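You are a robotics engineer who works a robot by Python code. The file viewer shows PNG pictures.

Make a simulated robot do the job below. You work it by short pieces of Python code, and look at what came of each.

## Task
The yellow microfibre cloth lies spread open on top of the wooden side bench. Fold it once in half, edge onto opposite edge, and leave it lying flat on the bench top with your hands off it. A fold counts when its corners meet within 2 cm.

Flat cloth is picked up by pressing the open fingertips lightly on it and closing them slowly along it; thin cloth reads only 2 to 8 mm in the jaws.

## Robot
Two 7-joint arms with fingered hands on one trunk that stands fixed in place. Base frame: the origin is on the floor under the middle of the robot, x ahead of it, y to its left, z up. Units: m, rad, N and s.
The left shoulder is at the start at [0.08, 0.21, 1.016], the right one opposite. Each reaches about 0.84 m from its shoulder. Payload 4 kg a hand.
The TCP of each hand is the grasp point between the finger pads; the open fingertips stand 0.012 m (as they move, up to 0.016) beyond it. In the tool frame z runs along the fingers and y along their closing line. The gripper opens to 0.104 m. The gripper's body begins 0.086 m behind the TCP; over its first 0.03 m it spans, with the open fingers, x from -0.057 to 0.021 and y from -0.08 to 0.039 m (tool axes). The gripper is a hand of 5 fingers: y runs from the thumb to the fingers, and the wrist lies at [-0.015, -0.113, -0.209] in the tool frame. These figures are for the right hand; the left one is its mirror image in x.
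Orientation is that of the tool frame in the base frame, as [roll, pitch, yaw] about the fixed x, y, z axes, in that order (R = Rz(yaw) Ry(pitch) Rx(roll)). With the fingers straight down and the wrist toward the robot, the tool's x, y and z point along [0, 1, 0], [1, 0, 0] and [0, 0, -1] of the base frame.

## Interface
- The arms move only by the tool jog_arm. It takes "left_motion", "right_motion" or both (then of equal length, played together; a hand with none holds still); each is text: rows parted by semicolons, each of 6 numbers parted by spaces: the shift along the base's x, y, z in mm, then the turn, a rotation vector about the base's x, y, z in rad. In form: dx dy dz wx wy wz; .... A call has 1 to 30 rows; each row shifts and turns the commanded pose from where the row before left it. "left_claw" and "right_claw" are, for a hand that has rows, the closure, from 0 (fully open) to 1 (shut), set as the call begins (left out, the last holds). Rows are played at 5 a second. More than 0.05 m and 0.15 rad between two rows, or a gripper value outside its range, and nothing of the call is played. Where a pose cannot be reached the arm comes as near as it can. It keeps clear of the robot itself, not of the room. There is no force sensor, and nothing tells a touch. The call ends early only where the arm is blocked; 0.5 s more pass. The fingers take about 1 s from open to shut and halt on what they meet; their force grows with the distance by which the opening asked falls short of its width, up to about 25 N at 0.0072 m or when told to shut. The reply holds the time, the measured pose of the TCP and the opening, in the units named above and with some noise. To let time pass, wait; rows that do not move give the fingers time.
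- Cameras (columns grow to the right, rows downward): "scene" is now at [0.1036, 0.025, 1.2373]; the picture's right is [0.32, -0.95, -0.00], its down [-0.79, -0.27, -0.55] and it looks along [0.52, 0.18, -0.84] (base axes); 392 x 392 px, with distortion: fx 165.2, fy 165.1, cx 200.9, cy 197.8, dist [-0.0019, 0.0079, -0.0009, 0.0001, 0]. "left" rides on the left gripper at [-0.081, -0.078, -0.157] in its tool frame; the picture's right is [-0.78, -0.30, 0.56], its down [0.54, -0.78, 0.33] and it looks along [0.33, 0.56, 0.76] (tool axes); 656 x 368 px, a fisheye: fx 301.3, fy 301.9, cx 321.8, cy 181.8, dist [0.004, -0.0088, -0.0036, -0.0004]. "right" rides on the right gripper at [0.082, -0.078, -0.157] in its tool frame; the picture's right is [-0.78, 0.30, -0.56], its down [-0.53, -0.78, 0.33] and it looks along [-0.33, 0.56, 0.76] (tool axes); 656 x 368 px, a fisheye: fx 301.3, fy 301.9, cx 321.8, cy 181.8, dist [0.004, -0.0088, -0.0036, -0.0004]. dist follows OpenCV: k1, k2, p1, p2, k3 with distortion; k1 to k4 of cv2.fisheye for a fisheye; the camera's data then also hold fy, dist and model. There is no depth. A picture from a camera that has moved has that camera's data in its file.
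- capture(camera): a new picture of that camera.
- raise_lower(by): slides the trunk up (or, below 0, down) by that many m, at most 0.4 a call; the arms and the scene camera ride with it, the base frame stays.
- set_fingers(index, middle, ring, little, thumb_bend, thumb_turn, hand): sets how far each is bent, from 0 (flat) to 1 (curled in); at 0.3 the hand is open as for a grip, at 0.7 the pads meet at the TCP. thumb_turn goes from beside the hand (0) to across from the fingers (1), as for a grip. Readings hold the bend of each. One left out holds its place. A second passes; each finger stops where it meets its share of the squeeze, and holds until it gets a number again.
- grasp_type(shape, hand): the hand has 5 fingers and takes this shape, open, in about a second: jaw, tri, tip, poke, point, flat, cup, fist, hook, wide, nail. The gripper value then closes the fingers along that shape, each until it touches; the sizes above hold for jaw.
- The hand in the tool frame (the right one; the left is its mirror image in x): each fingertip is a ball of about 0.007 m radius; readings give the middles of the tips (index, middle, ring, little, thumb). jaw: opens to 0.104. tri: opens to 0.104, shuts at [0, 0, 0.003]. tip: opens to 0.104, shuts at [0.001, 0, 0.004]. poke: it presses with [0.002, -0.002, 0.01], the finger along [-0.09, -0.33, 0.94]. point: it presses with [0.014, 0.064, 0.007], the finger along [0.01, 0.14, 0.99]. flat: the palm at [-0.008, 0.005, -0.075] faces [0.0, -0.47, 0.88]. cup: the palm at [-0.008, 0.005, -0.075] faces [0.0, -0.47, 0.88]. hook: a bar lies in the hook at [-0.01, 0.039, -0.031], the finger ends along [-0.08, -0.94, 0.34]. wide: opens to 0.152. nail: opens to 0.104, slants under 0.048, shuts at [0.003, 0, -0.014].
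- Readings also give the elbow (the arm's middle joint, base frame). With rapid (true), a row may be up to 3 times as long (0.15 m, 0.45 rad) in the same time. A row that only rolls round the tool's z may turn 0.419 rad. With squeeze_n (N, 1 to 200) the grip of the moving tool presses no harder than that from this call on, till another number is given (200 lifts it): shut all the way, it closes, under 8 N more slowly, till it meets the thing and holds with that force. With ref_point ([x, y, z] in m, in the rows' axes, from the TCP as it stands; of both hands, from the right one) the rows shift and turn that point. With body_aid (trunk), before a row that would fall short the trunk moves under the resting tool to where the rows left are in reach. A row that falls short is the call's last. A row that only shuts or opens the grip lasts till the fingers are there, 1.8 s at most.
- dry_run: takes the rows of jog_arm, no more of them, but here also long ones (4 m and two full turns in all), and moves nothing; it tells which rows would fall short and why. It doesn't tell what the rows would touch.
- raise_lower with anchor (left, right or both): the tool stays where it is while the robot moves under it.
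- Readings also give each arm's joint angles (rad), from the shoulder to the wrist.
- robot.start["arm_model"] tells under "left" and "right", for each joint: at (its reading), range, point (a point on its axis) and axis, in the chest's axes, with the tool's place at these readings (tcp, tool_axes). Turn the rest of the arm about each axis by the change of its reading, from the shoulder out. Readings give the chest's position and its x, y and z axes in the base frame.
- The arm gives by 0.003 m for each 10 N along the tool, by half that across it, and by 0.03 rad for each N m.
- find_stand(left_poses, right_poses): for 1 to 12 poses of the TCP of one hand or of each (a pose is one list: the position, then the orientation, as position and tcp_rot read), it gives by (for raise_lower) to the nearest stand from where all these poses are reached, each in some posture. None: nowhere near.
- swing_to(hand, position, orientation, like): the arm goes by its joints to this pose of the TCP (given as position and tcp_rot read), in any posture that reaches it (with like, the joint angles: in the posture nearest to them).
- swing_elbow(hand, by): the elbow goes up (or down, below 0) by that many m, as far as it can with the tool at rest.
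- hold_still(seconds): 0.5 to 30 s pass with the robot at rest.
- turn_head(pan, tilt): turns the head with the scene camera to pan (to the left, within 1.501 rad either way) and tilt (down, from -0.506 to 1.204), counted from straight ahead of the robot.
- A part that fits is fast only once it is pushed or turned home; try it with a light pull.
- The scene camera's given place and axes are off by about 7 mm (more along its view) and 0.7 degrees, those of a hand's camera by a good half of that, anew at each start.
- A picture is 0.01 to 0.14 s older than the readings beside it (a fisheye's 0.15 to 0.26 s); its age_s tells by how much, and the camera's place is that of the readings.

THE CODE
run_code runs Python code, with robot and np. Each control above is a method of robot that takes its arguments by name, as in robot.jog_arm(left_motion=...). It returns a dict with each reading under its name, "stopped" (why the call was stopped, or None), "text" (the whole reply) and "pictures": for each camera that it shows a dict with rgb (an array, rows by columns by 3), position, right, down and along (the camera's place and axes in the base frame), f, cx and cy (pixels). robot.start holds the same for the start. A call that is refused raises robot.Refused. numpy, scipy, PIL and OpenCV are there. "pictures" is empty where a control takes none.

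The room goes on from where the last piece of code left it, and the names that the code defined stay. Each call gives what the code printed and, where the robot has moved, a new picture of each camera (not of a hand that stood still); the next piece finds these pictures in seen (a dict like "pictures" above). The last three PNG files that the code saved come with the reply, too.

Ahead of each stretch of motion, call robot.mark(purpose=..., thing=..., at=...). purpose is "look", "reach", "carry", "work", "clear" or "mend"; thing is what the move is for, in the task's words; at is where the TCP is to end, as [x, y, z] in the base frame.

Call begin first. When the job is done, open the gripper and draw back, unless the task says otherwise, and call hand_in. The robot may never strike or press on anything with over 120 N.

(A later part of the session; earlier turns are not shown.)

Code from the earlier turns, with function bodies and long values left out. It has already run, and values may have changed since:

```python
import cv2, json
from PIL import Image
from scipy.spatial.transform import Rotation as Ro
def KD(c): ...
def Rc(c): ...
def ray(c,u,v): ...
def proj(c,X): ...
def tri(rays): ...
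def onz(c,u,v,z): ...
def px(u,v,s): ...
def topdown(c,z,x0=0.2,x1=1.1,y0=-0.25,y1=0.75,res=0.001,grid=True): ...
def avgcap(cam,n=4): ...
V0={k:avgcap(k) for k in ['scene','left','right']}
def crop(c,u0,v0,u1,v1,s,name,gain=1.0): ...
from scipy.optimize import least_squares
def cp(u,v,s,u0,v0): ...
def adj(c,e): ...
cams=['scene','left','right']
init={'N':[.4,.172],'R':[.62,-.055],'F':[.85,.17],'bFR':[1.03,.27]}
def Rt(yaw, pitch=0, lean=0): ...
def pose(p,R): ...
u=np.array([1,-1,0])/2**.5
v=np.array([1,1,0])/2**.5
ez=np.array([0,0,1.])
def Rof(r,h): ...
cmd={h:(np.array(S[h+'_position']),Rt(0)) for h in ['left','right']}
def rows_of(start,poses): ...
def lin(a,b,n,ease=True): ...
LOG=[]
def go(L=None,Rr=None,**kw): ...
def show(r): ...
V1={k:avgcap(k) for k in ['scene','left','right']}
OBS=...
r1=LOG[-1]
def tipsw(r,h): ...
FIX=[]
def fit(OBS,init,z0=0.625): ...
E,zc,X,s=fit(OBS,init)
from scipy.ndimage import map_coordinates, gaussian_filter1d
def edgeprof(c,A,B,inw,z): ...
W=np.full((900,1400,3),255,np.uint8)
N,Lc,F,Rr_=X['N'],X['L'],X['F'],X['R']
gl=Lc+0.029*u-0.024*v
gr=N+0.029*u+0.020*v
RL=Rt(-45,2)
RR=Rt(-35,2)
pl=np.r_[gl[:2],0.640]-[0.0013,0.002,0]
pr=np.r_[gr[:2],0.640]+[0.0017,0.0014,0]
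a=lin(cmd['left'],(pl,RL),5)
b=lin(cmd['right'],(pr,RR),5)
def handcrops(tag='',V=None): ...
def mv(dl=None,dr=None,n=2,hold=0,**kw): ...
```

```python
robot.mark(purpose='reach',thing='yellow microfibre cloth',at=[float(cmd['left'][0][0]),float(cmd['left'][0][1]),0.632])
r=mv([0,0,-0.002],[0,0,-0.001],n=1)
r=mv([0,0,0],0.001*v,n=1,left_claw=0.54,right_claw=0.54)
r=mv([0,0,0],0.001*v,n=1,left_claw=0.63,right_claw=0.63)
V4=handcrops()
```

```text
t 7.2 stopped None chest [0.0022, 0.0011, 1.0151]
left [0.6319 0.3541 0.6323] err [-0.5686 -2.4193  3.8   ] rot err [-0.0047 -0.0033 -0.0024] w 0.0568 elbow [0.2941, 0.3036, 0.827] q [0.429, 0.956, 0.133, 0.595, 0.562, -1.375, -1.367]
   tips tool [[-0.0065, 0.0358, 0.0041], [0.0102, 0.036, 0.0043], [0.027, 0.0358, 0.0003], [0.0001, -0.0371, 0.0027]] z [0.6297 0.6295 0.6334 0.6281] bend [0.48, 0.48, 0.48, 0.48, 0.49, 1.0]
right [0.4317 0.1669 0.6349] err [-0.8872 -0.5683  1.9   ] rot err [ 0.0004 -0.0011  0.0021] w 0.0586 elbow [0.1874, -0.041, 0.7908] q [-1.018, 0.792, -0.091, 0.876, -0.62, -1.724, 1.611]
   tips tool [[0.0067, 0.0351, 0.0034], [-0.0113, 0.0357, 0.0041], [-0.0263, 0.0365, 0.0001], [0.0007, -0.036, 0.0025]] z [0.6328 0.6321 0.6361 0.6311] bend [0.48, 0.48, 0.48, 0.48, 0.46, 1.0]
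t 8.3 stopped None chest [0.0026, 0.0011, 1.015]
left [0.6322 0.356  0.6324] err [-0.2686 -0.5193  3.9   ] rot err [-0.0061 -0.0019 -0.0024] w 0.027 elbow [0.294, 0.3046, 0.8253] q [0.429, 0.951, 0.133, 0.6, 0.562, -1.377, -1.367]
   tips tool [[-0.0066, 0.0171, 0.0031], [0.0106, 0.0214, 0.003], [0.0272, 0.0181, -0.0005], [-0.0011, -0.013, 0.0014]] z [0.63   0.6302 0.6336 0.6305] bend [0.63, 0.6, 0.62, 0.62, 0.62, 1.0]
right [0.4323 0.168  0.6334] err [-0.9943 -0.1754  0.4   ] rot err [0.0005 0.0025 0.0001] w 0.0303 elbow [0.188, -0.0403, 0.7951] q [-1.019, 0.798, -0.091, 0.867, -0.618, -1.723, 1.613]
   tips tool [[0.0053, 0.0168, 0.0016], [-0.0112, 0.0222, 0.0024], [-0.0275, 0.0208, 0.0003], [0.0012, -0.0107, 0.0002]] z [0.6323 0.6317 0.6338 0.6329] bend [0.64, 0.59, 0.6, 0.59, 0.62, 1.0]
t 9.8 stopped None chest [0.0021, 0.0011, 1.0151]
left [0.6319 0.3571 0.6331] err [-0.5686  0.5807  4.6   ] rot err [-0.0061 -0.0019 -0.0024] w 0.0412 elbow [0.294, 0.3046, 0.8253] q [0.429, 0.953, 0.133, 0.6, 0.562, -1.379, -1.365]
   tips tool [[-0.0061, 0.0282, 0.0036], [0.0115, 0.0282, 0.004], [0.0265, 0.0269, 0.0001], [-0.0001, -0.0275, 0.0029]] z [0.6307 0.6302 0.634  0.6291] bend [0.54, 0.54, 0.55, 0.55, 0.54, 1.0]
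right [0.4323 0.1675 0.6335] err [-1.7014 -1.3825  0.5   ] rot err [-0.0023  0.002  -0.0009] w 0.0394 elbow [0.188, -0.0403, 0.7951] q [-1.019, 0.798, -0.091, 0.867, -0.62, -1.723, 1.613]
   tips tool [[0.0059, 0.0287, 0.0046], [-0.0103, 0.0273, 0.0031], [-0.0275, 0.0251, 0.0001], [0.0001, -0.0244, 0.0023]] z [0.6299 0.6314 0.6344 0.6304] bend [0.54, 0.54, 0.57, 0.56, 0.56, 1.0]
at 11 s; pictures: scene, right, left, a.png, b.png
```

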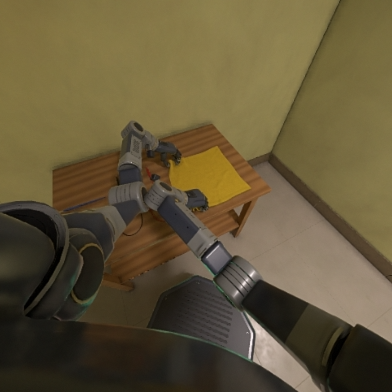

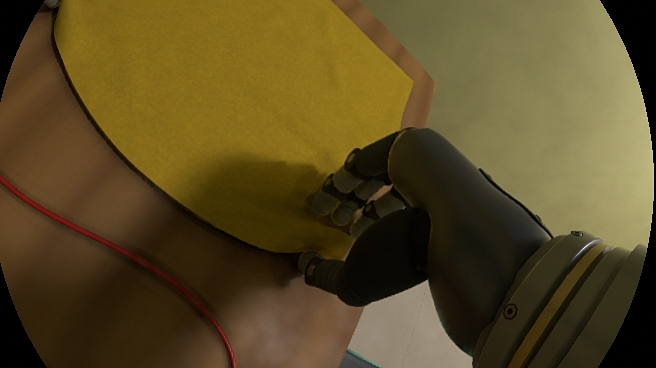

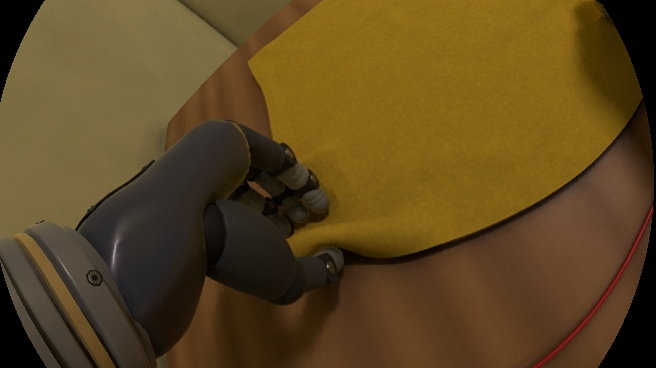

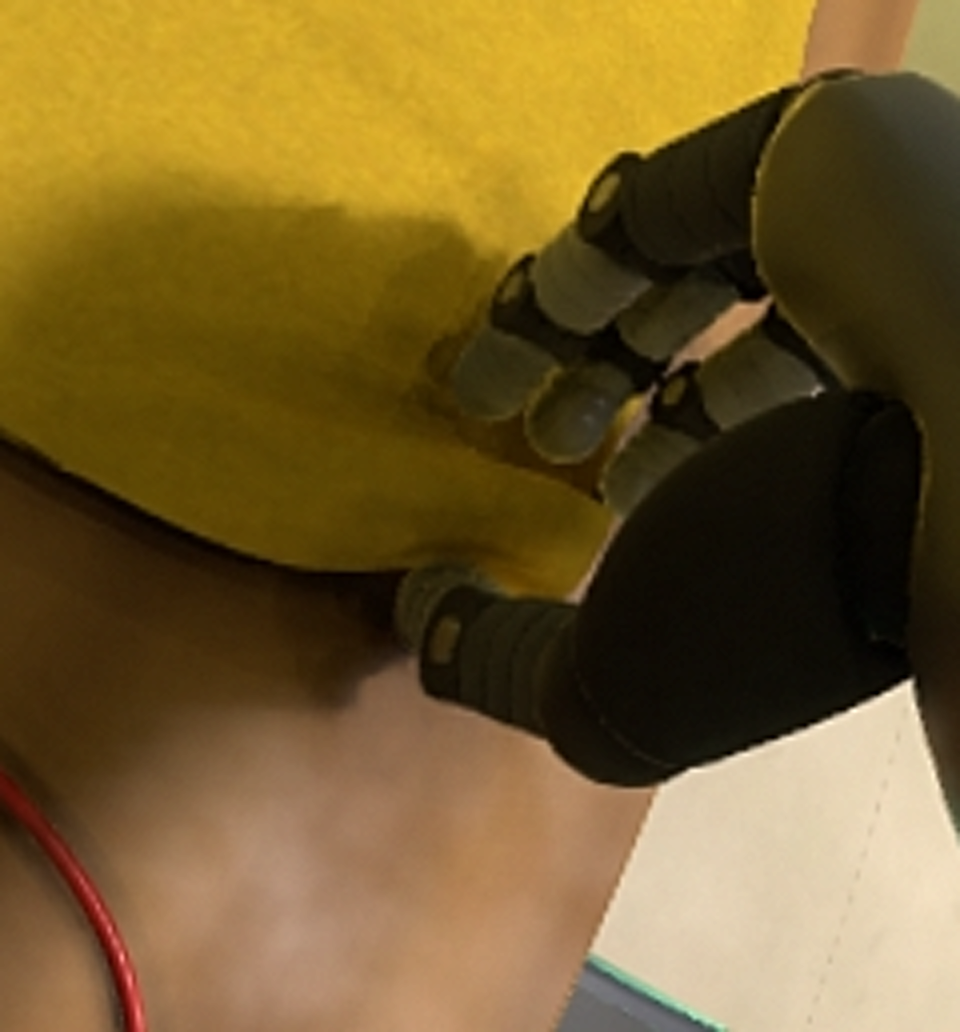

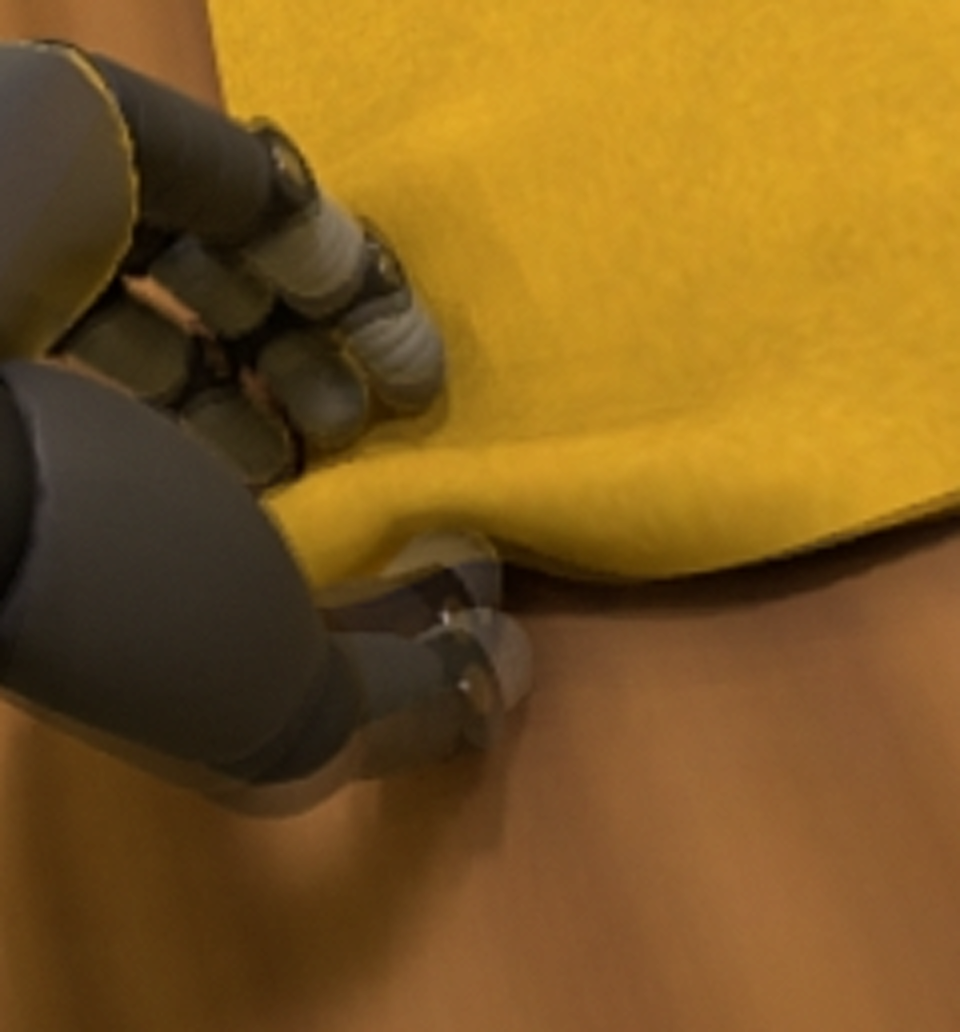

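```python
def snap(n=1,show_=True):
    V={}
    for k in ['left','right']:
        r=robot.capture(camera=k); V[k]=dict(r['pictures'][k])
    if show_ and 'left_position' in r: show(r)
    crop(V['right'],200,110,440,368,4,'a.png',1.6); crop(V['left'],216,110,456,368,4,'b.png',1.6); return V
V4=snap()
print(LOG[-1]['text'])
```

```text
clock: 9.8
left_position: [0.6319, 0.3571, 0.6331]
left_tcp_rot: [3.101, 0.003, 0.783]
left_grip_width: 0.0412
left_shape: jaw
left_bend: [0.54, 0.54, 0.55, 0.55, 0.54, 1.0]
left_fingertips: [[-0.0061, 0.0282, 0.0036], [0.0115, 0.0282, 0.004], [0.0265, 0.0269, 0.0001], [0.0431, 0.0294, -0.0129], [-0.0001, -0.0275, 0.0029]]
left_joint angles: [0.429, 0.953, 0.133, 0.6, 0.562, -1.379, -1.365]
left_elbow: [0.294, 0.3046, 0.8253]
right_position: [0.4323, 0.1675, 0.6335]
right_tcp_rot: [3.107, 0.003, 0.959]
right_grip_width: 0.0394
right_shape: jaw
right_bend: [0.54, 0.54, 0.57, 0.56, 0.56, 1.0]
right_fingertips: [[0.0059, 0.0287, 0.0046], [-0.0103, 0.0273, 0.0031], [-0.0275, 0.0251, 0.0001], [-0.0435, 0.0278, -0.0127], [0.0001, -0.0244, 0.0023]]
right_joint angles: [-1.019, 0.798, -0.091, 0.867, -0.62, -1.723, 1.613]
right_elbow: [0.188, -0.0403, 0.7951]
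left joints allow a turn about the tool's z of: [0.349, -0.175]
right joints allow a turn about the tool's z of: [0.0, -3.316]
trunk travel left (down, up): [-0.391, 0.449]
chest position: [0.0021, 0.0011, 1.0151]
chest axes: [[1.0, 0.0, -0.0019], [0.0, 1.0, -0.0014], [0.0019, 0.0014, 1.0]]
head pan, tilt: [0.332, 0.988]
at 11 s; pictures: a.png, b.png
```

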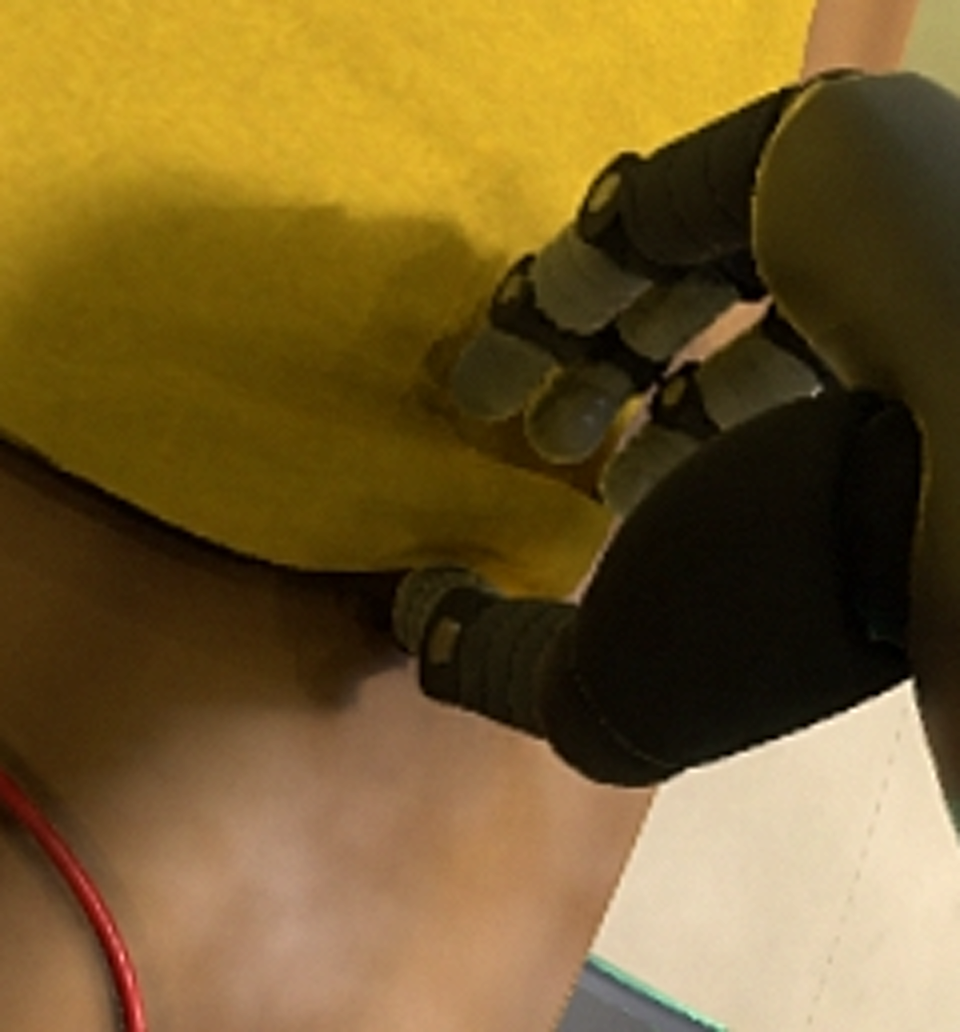

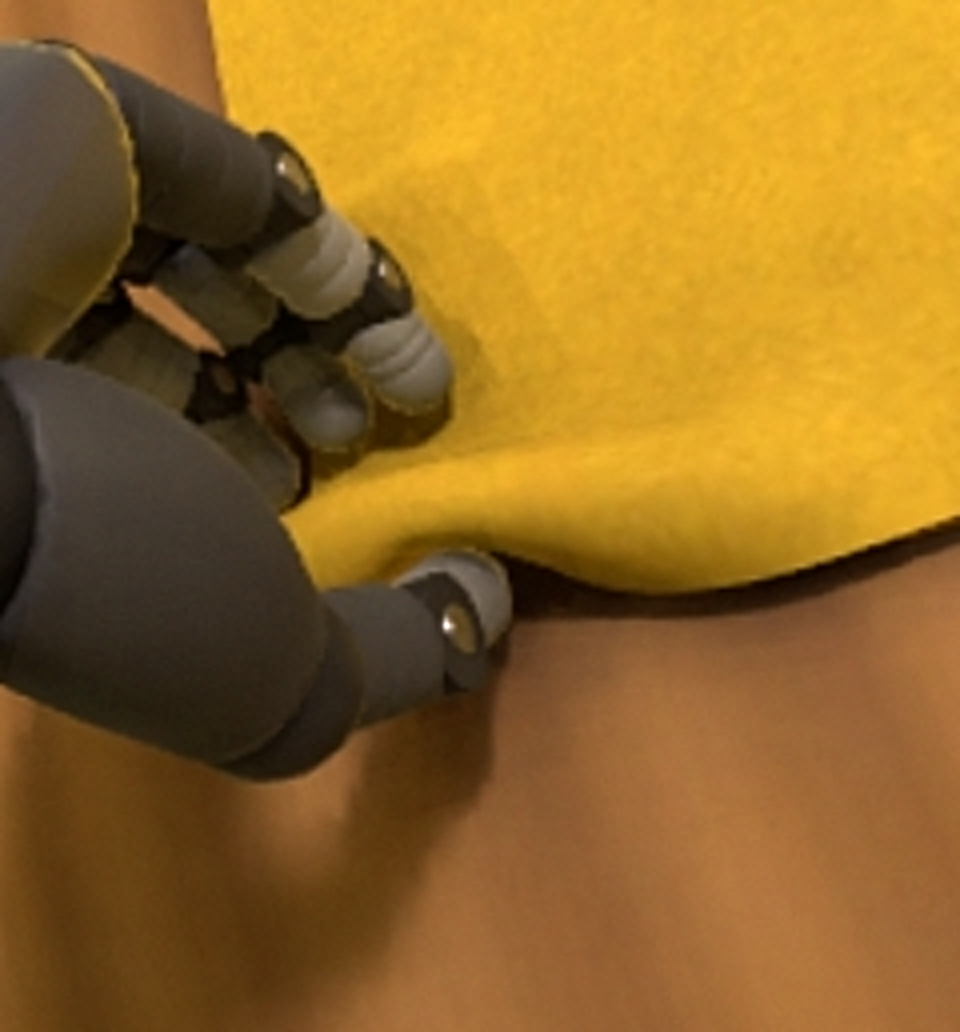

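```python
r=mv([0,0,0],0.002*v,n=2,hold=4,left_claw=1.0,right_claw=1.0)
V5=snap()
```

```text
t 12.7 stopped None chest [0.0022, 0.001, 1.0151]
left [0.6317 0.3563 0.6331] err [-0.7686 -0.2193  4.6   ] rot err [ 0.0009 -0.0033 -0.0004] w 0.01 elbow [0.294, 0.3046, 0.8253] q [0.429, 0.953, 0.131, 0.602, 0.559, -1.375, -1.365]
   tips tool [[-0.0073, 0.0135, 0.004], [0.0116, 0.0114, 0.0036], [0.0266, 0.0082, -0.0006], [-0.0021, -0.0023, -0.0009]] z [0.6296 0.63   0.6341 0.6339] bend [0.66, 0.68, 0.69, 0.69, 0.68, 1.0]
right [0.4338 0.1677 0.6339] err [-1.6157 -2.5967  0.9   ] rot err [-0.0023  0.002  -0.0009] w 0.0097 elbow [0.1886, -0.04, 0.7943] q [-1.018, 0.805, -0.091, 0.857, -0.618, -1.719, 1.614]
   tips tool [[0.0069, 0.0149, 0.0036], [-0.0099, 0.013, 0.0036], [-0.0266, 0.008, 0.0001], [0.0018, -0.0007, -0.0009]] z [0.6308 0.6308 0.6342 0.6348] bend [0.65, 0.67, 0.69, 0.69, 0.69, 1.0]
at 13 s; pictures: scene, right, left, a.png, b.png
```

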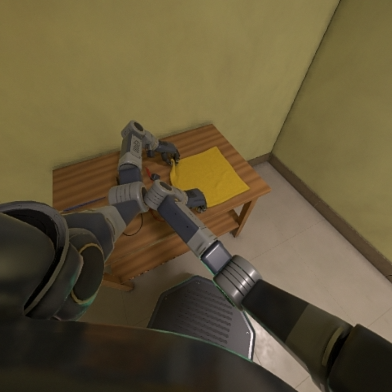

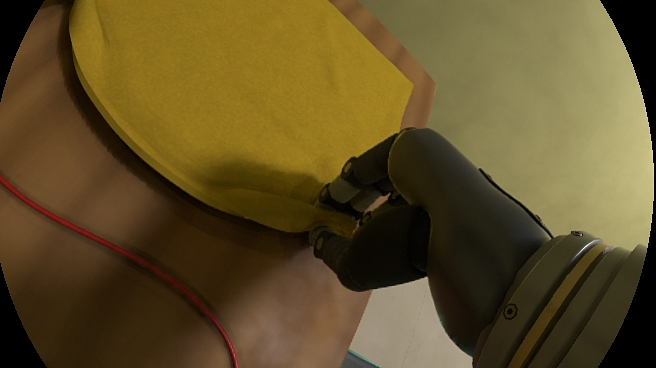

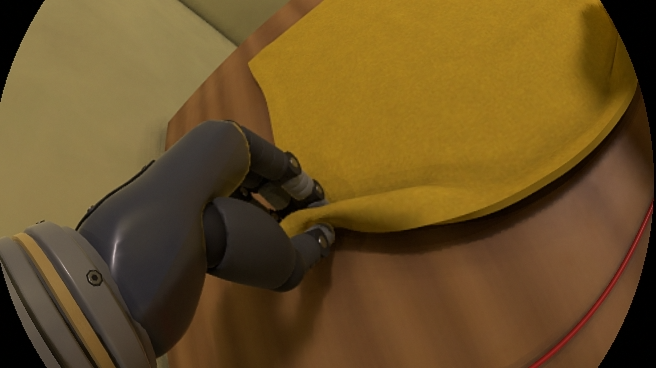

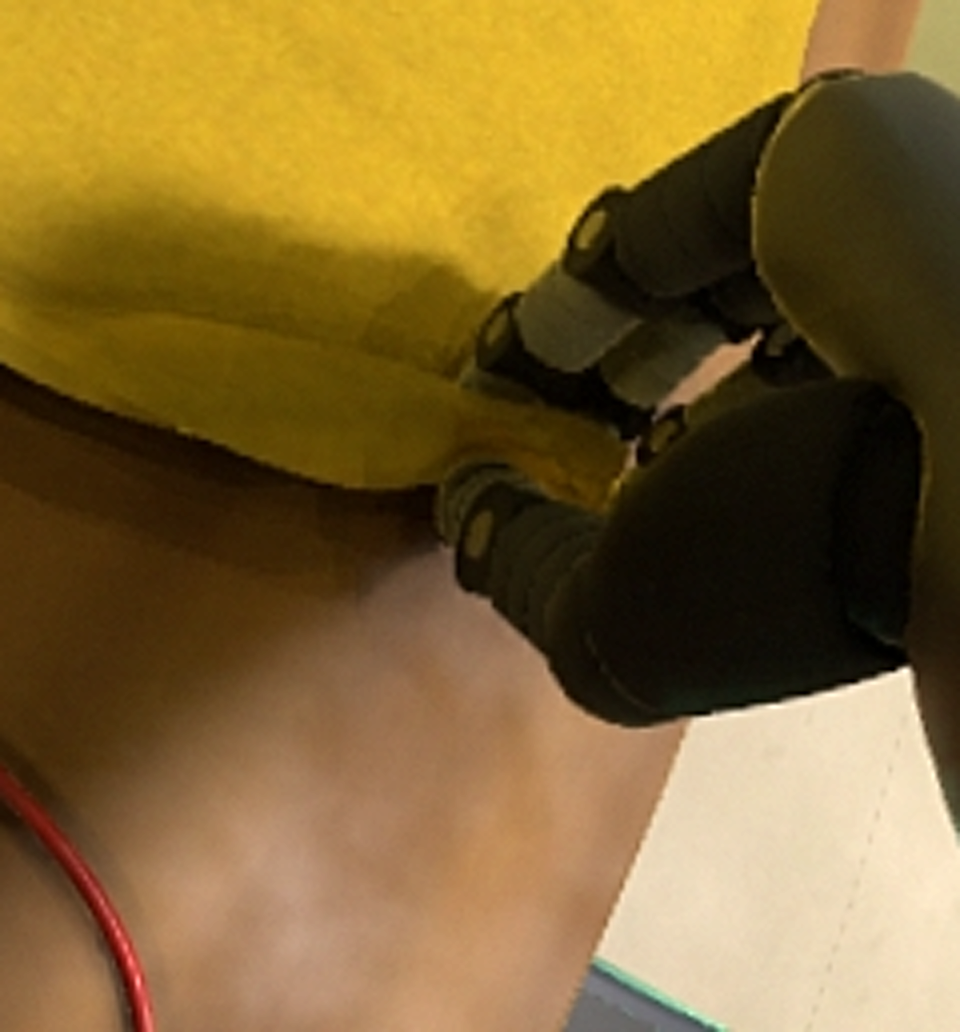

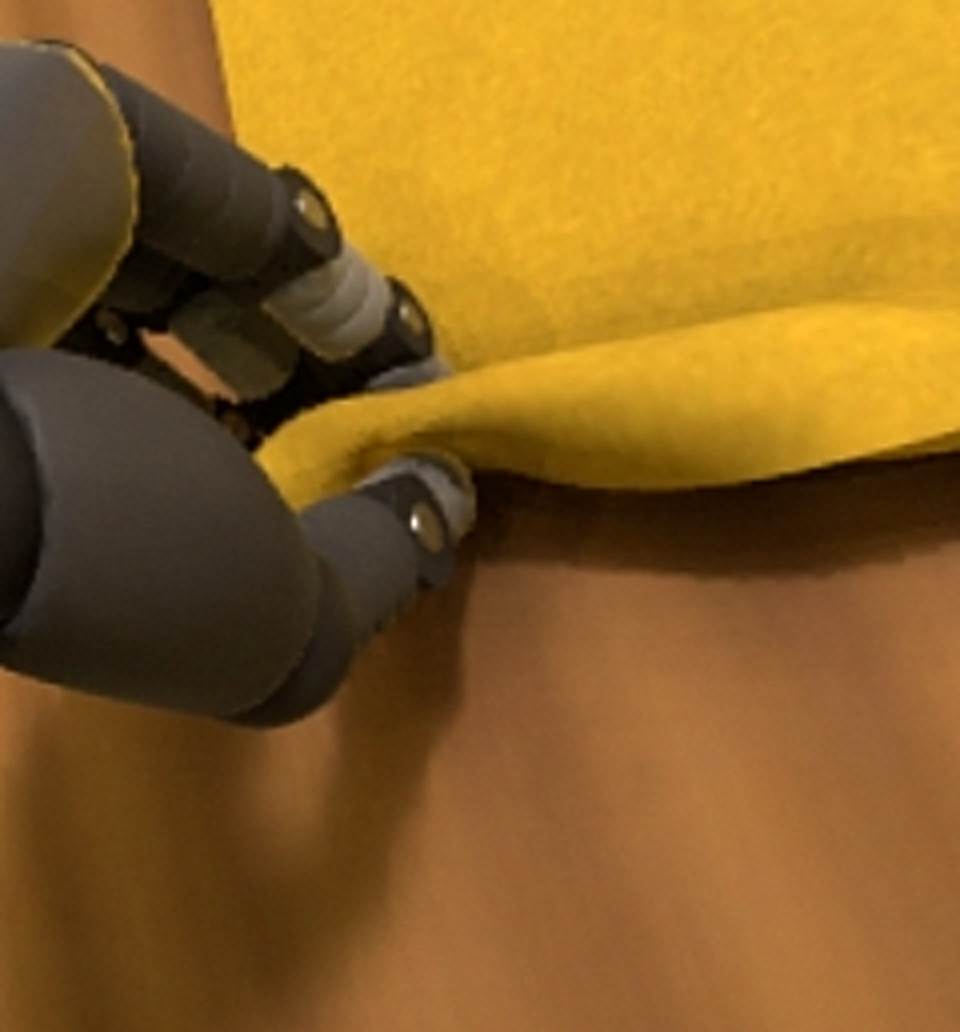

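```python
a=lin(cmd['left'],(cmd['left'][0]+0.058*ez,cmd['left'][1]),5); b=lin(cmd['right'],(cmd['right'][0]+0.06*ez,cmd['right'][1]),5)
robot.mark(purpose='work',thing='yellow microfibre cloth',at=[float(x) for x in a[-1][0]])
r=go(a,b)
V6=snap()
```

```text
t 14.2 stopped None chest [0.0024, 0.0021, 1.0164]
left [0.6297 0.3575 0.6886] err [-2.7686  0.9807  2.1   ] rot err [ 0.0031  0.0016 -0.0004] w 0.0065 elbow [0.2957, 0.3041, 0.8325] q [0.426, 0.981, 0.122, 0.745, 0.548, -1.515, -1.264]
   tips tool [[-0.0055, 0.0131, 0.0039], [0.0109, 0.0101, 0.0034], [0.0272, 0.0065, -0.0007], [-0.0009, -0.0024, 0.0001]] z [0.6851 0.6855 0.6895 0.6884] bend [0.65, 0.68, 0.7, 0.7, 0.7, 1.0]
right [0.4358 0.17   0.6924] err [ 0.3843 -0.2967 -0.6   ] rot err [-0.0001  0.0016 -0.0009] w 0.0074 elbow [0.1942, -0.0288, 0.804] q [-1.011, 0.864, -0.098, 0.958, -0.628, -1.845, 1.515]
   tips tool [[0.0047, 0.0135, 0.0037], [-0.0114, 0.0118, 0.0042], [-0.0273, 0.0073, -0.0001], [0.0011, -0.0005, 0.0001]] z [0.6892 0.6886 0.6928 0.6923] bend [0.64, 0.67, 0.7, 0.7, 0.71, 1.0]
at 14 s; pictures: scene, right, left, a.png, b.png
```

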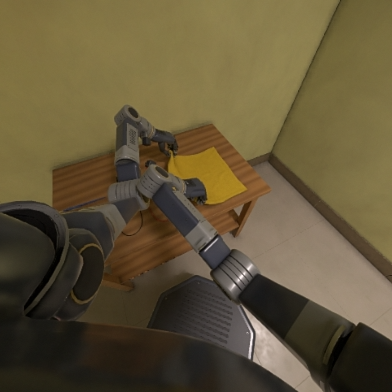

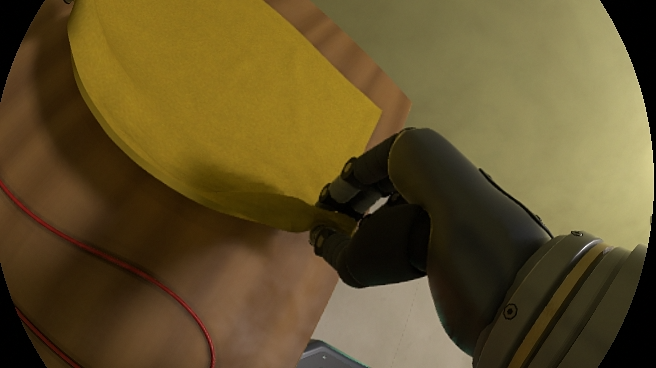

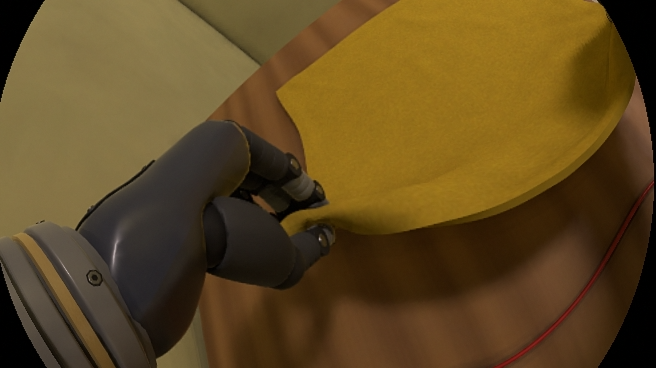

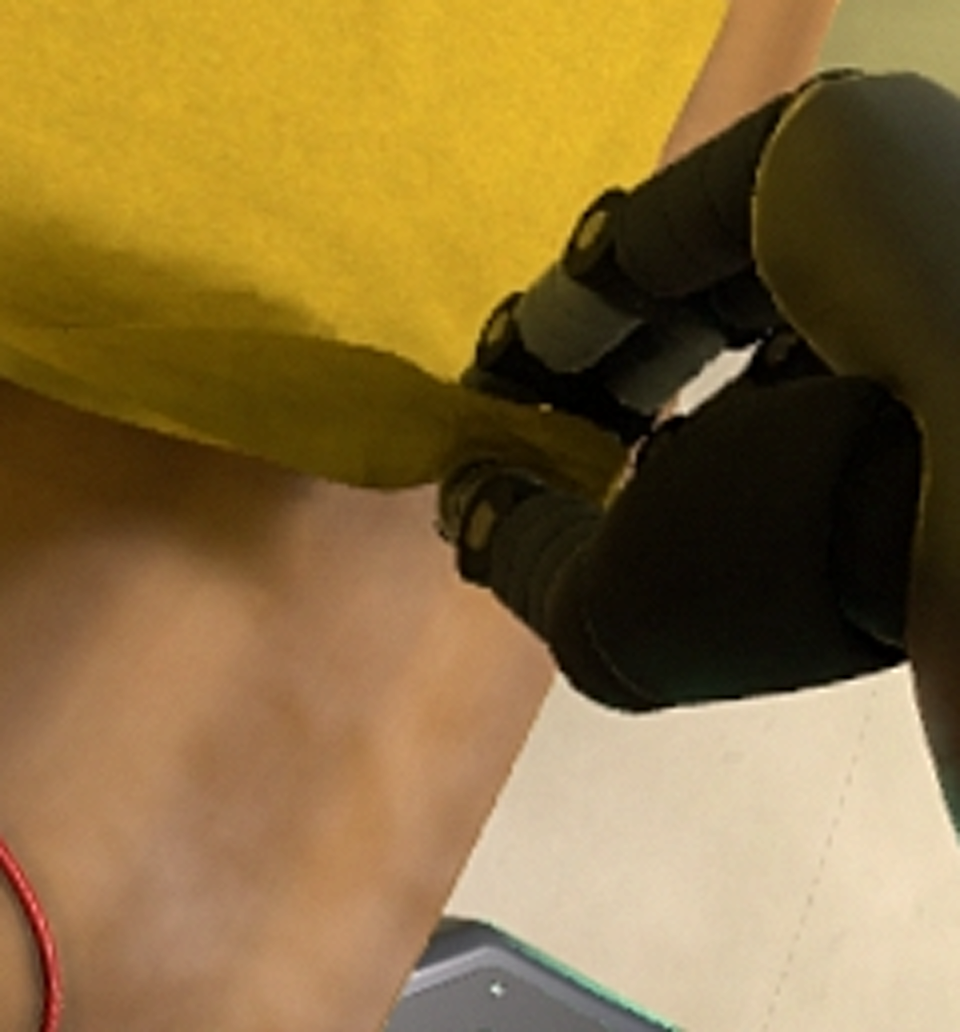

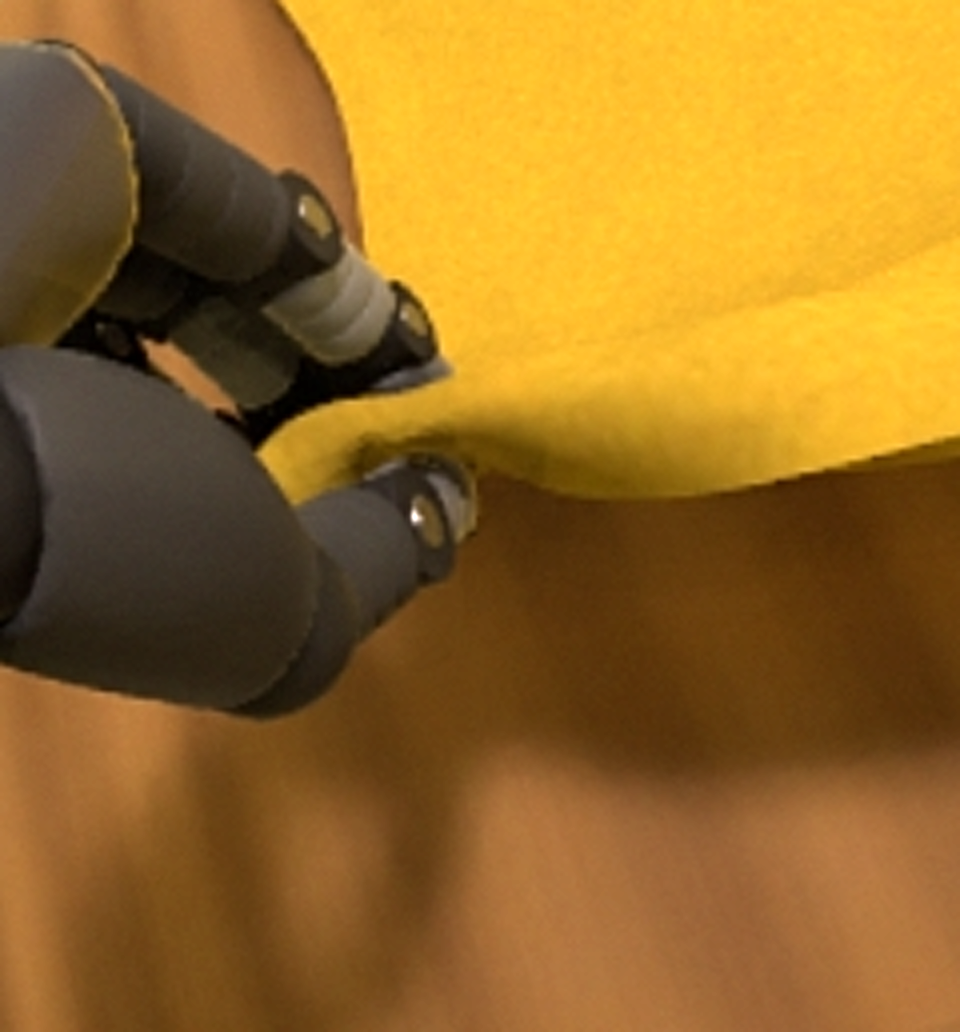

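```python
V6['scene']=avgcap('scene')
crop(V6['scene'],130,110,280,240,8,'c.png',1.3)
def td2(V,keys=('right','left'),box=(0.35,0.9,-0.15,0.5),res=0.0005,z=None):
    for k,n in zip(keys,['a.png','b.png','c.png']):
        Image.fromarray(np.clip(topdown(adj(V[k],E[k]),z or zc,*box,res).astype(float)*1.3,0,255).astype(np.uint8)).save(n)
td2(V6)
AM=robot.start['arm_model']
def fk(h,q,dz=0):
    m=AM[h]; T=np.eye(4); pts=[]
    for i in range(7):
        pts.append((T@np.r_[m['point'][i],1])[:3])
        ax=np.array(m['axis'][i]); ax=ax/np.linalg.norm(ax); Rj=Ro.from_rotvec(ax*(q[i]-m['at'][i])).as_matrix(); p=np.array(m['point'][i])
        A=np.eye(4);A[:3,:3]=Rj;A[:3,3]=p-Rj@p; T=T@A
    o=np.array([0.002,0.001,1.0155+dz])
    return (T@np.r_[m['tcp'],1])[:3]+o, T[:3,:3]@np.array(m['tool_axes']).T, np.array(pts)+o
def ik(h,p,R,q0,dz=0):
    rg=np.array(AM[h]['range'])
    def res(q):
        a,b,_=fk(h,q,dz); return np.r_[(a-p)*100,Ro.from_matrix(b@R.T).as_rotvec()*20,(q-q0)*0.02]
    s=least_squares(res,np.clip(q0,rg[:,0]+.011,rg[:,1]-.011),bounds=(rg[:,0]+.01,rg[:,1]-.01))
    return s.x,np.linalg.norm(s.fun[:3])*10,fk(h,s.x,dz)[2]
r=LOG[-1]
for h in ['left','right']: print(fk(h,r[h+'_joint angles'])[0],r[h+'_position'])
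qL=np.array(r['left_joint angles']);qR=np.array(r['right_joint angles'])
for drag in [0.04,0.08,0.10]:
  tl=F-(drag+0.04)*u-0.024*v; tl[2]=0.645
  for yaw,pit in [(-45,0),(-45,15),(-30,0),(-30,10),(-30,20),(-15,0),(-15,10)]:
    o=[]
    for dz in [0,-0.06,-0.12]:
        q,e,pts=ik('left',tl,Rt(yaw,pit),qL,dz); o.append(f'e{e:.1f} elb{q[3]:.2f} z{pts[3][2]:.2f}')
    print(drag,yaw,pit,o)
```

```text
[0.6292 0.3565 0.6934] [0.6297, 0.3575, 0.6886]
[0.434  0.17   0.6945] [0.4358, 0.17, 0.6924]
0.04 -45 0 ['e32.3 elb0.04 z0.91', 'e24.5 elb0.04 z0.88', 'e20.3 elb0.04 z0.85']
0.04 -45 15 ['e24.3 elb0.04 z0.90', 'e14.8 elb0.04 z0.86', 'e9.1 elb0.04 z0.83']
0.04 -30 0 ['e21.9 elb0.04 z0.91', 'e14.0 elb0.04 z0.88', 'e10.0 elb0.04 z0.85']
0.04 -30 10 ['e11.8 elb0.04 z0.90', 'e2.8 elb0.04 z0.87', 'e0.0 elb0.16 z0.82']
0.04 -30 20 ['e4.7 elb0.04 z0.89', 'e0.0 elb0.29 z0.82', 'e0.0 elb0.46 z0.76']
0.04 -15 0 ['e13.7 elb0.04 z0.91', 'e5.9 elb0.04 z0.88', 'e2.0 elb0.04 z0.85']
0.04 -15 10 ['e0.0 elb0.07 z0.89', 'e0.0 elb0.37 z0.82', 'e0.0 elb0.49 z0.77']
0.08 -45 0 ['e19.9 elb0.04 z0.91', 'e13.0 elb0.04 z0.88', 'e9.5 elb0.04 z0.85']
0.08 -45 15 ['e12.9 elb0.04 z0.89', 'e4.4 elb0.04 z0.86', 'e0.0 elb0.09 z0.82']
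0.08 -30 0 ['e8.9 elb0.04 z0.91', 'e2.1 elb0.04 z0.88', 'e0.0 elb0.13 z0.84']
0.08 -30 10 ['e0.0 elb0.09 z0.89', 'e0.0 elb0.38 z0.82', 'e0.0 elb0.50 z0.77']
0.08 -30 20 ['e0.0 elb0.32 z0.85', 'e0.0 elb0.55 z0.79', 'e0.0 elb0.67 z0.74']
0.08 -15 0 ['e0.0 elb0.06 z0.91', 'e0.0 elb0.33 z0.84', 'e0.0 elb0.43 z0.79']
0.08 -15 10 ['e0.0 elb0.46 z0.84', 'e0.0 elb0.63 z0.79', 'e0.0 elb0.72 z0.74']
0.1 -45 0 ['e14.5 elb0.04 z0.91', 'e7.9 elb0.04 z0.88', 'e4.6 elb0.04 z0.85']
0.1 -45 15 ['e8.0 elb0.04 z0.89', 'e0.0 elb0.05 z0.86', 'e0.0 elb0.29 z0.80']
0.1 -30 0 ['e3.1 elb0.04 z0.91', 'e0.0 elb0.22 z0.85', 'e0.0 elb0.34 z0.80']
0.1 -30 10 ['e0.0 elb0.30 z0.86', 'e0.0 elb0.50 z0.80', 'e0.0 elb0.60 z0.76']
0.1 -30 20 ['e0.0 elb0.44 z0.83', 'e0.0 elb0.64 z0.77', 'e0.0 elb0.75 z0.73']
0.1 -15 0 ['e0.0 elb0.31 z0.87', 'e0.0 elb0.48 z0.82', 'e0.0 elb0.56 z0.77']
0.1 -15 10 ['e0.0 elb0.58 z0.83', 'e0.0 elb0.72 z0.77', 'e0.0 elb0.80 z0.73']
at 14 s; pictures: c.png, a.png, b.png
```

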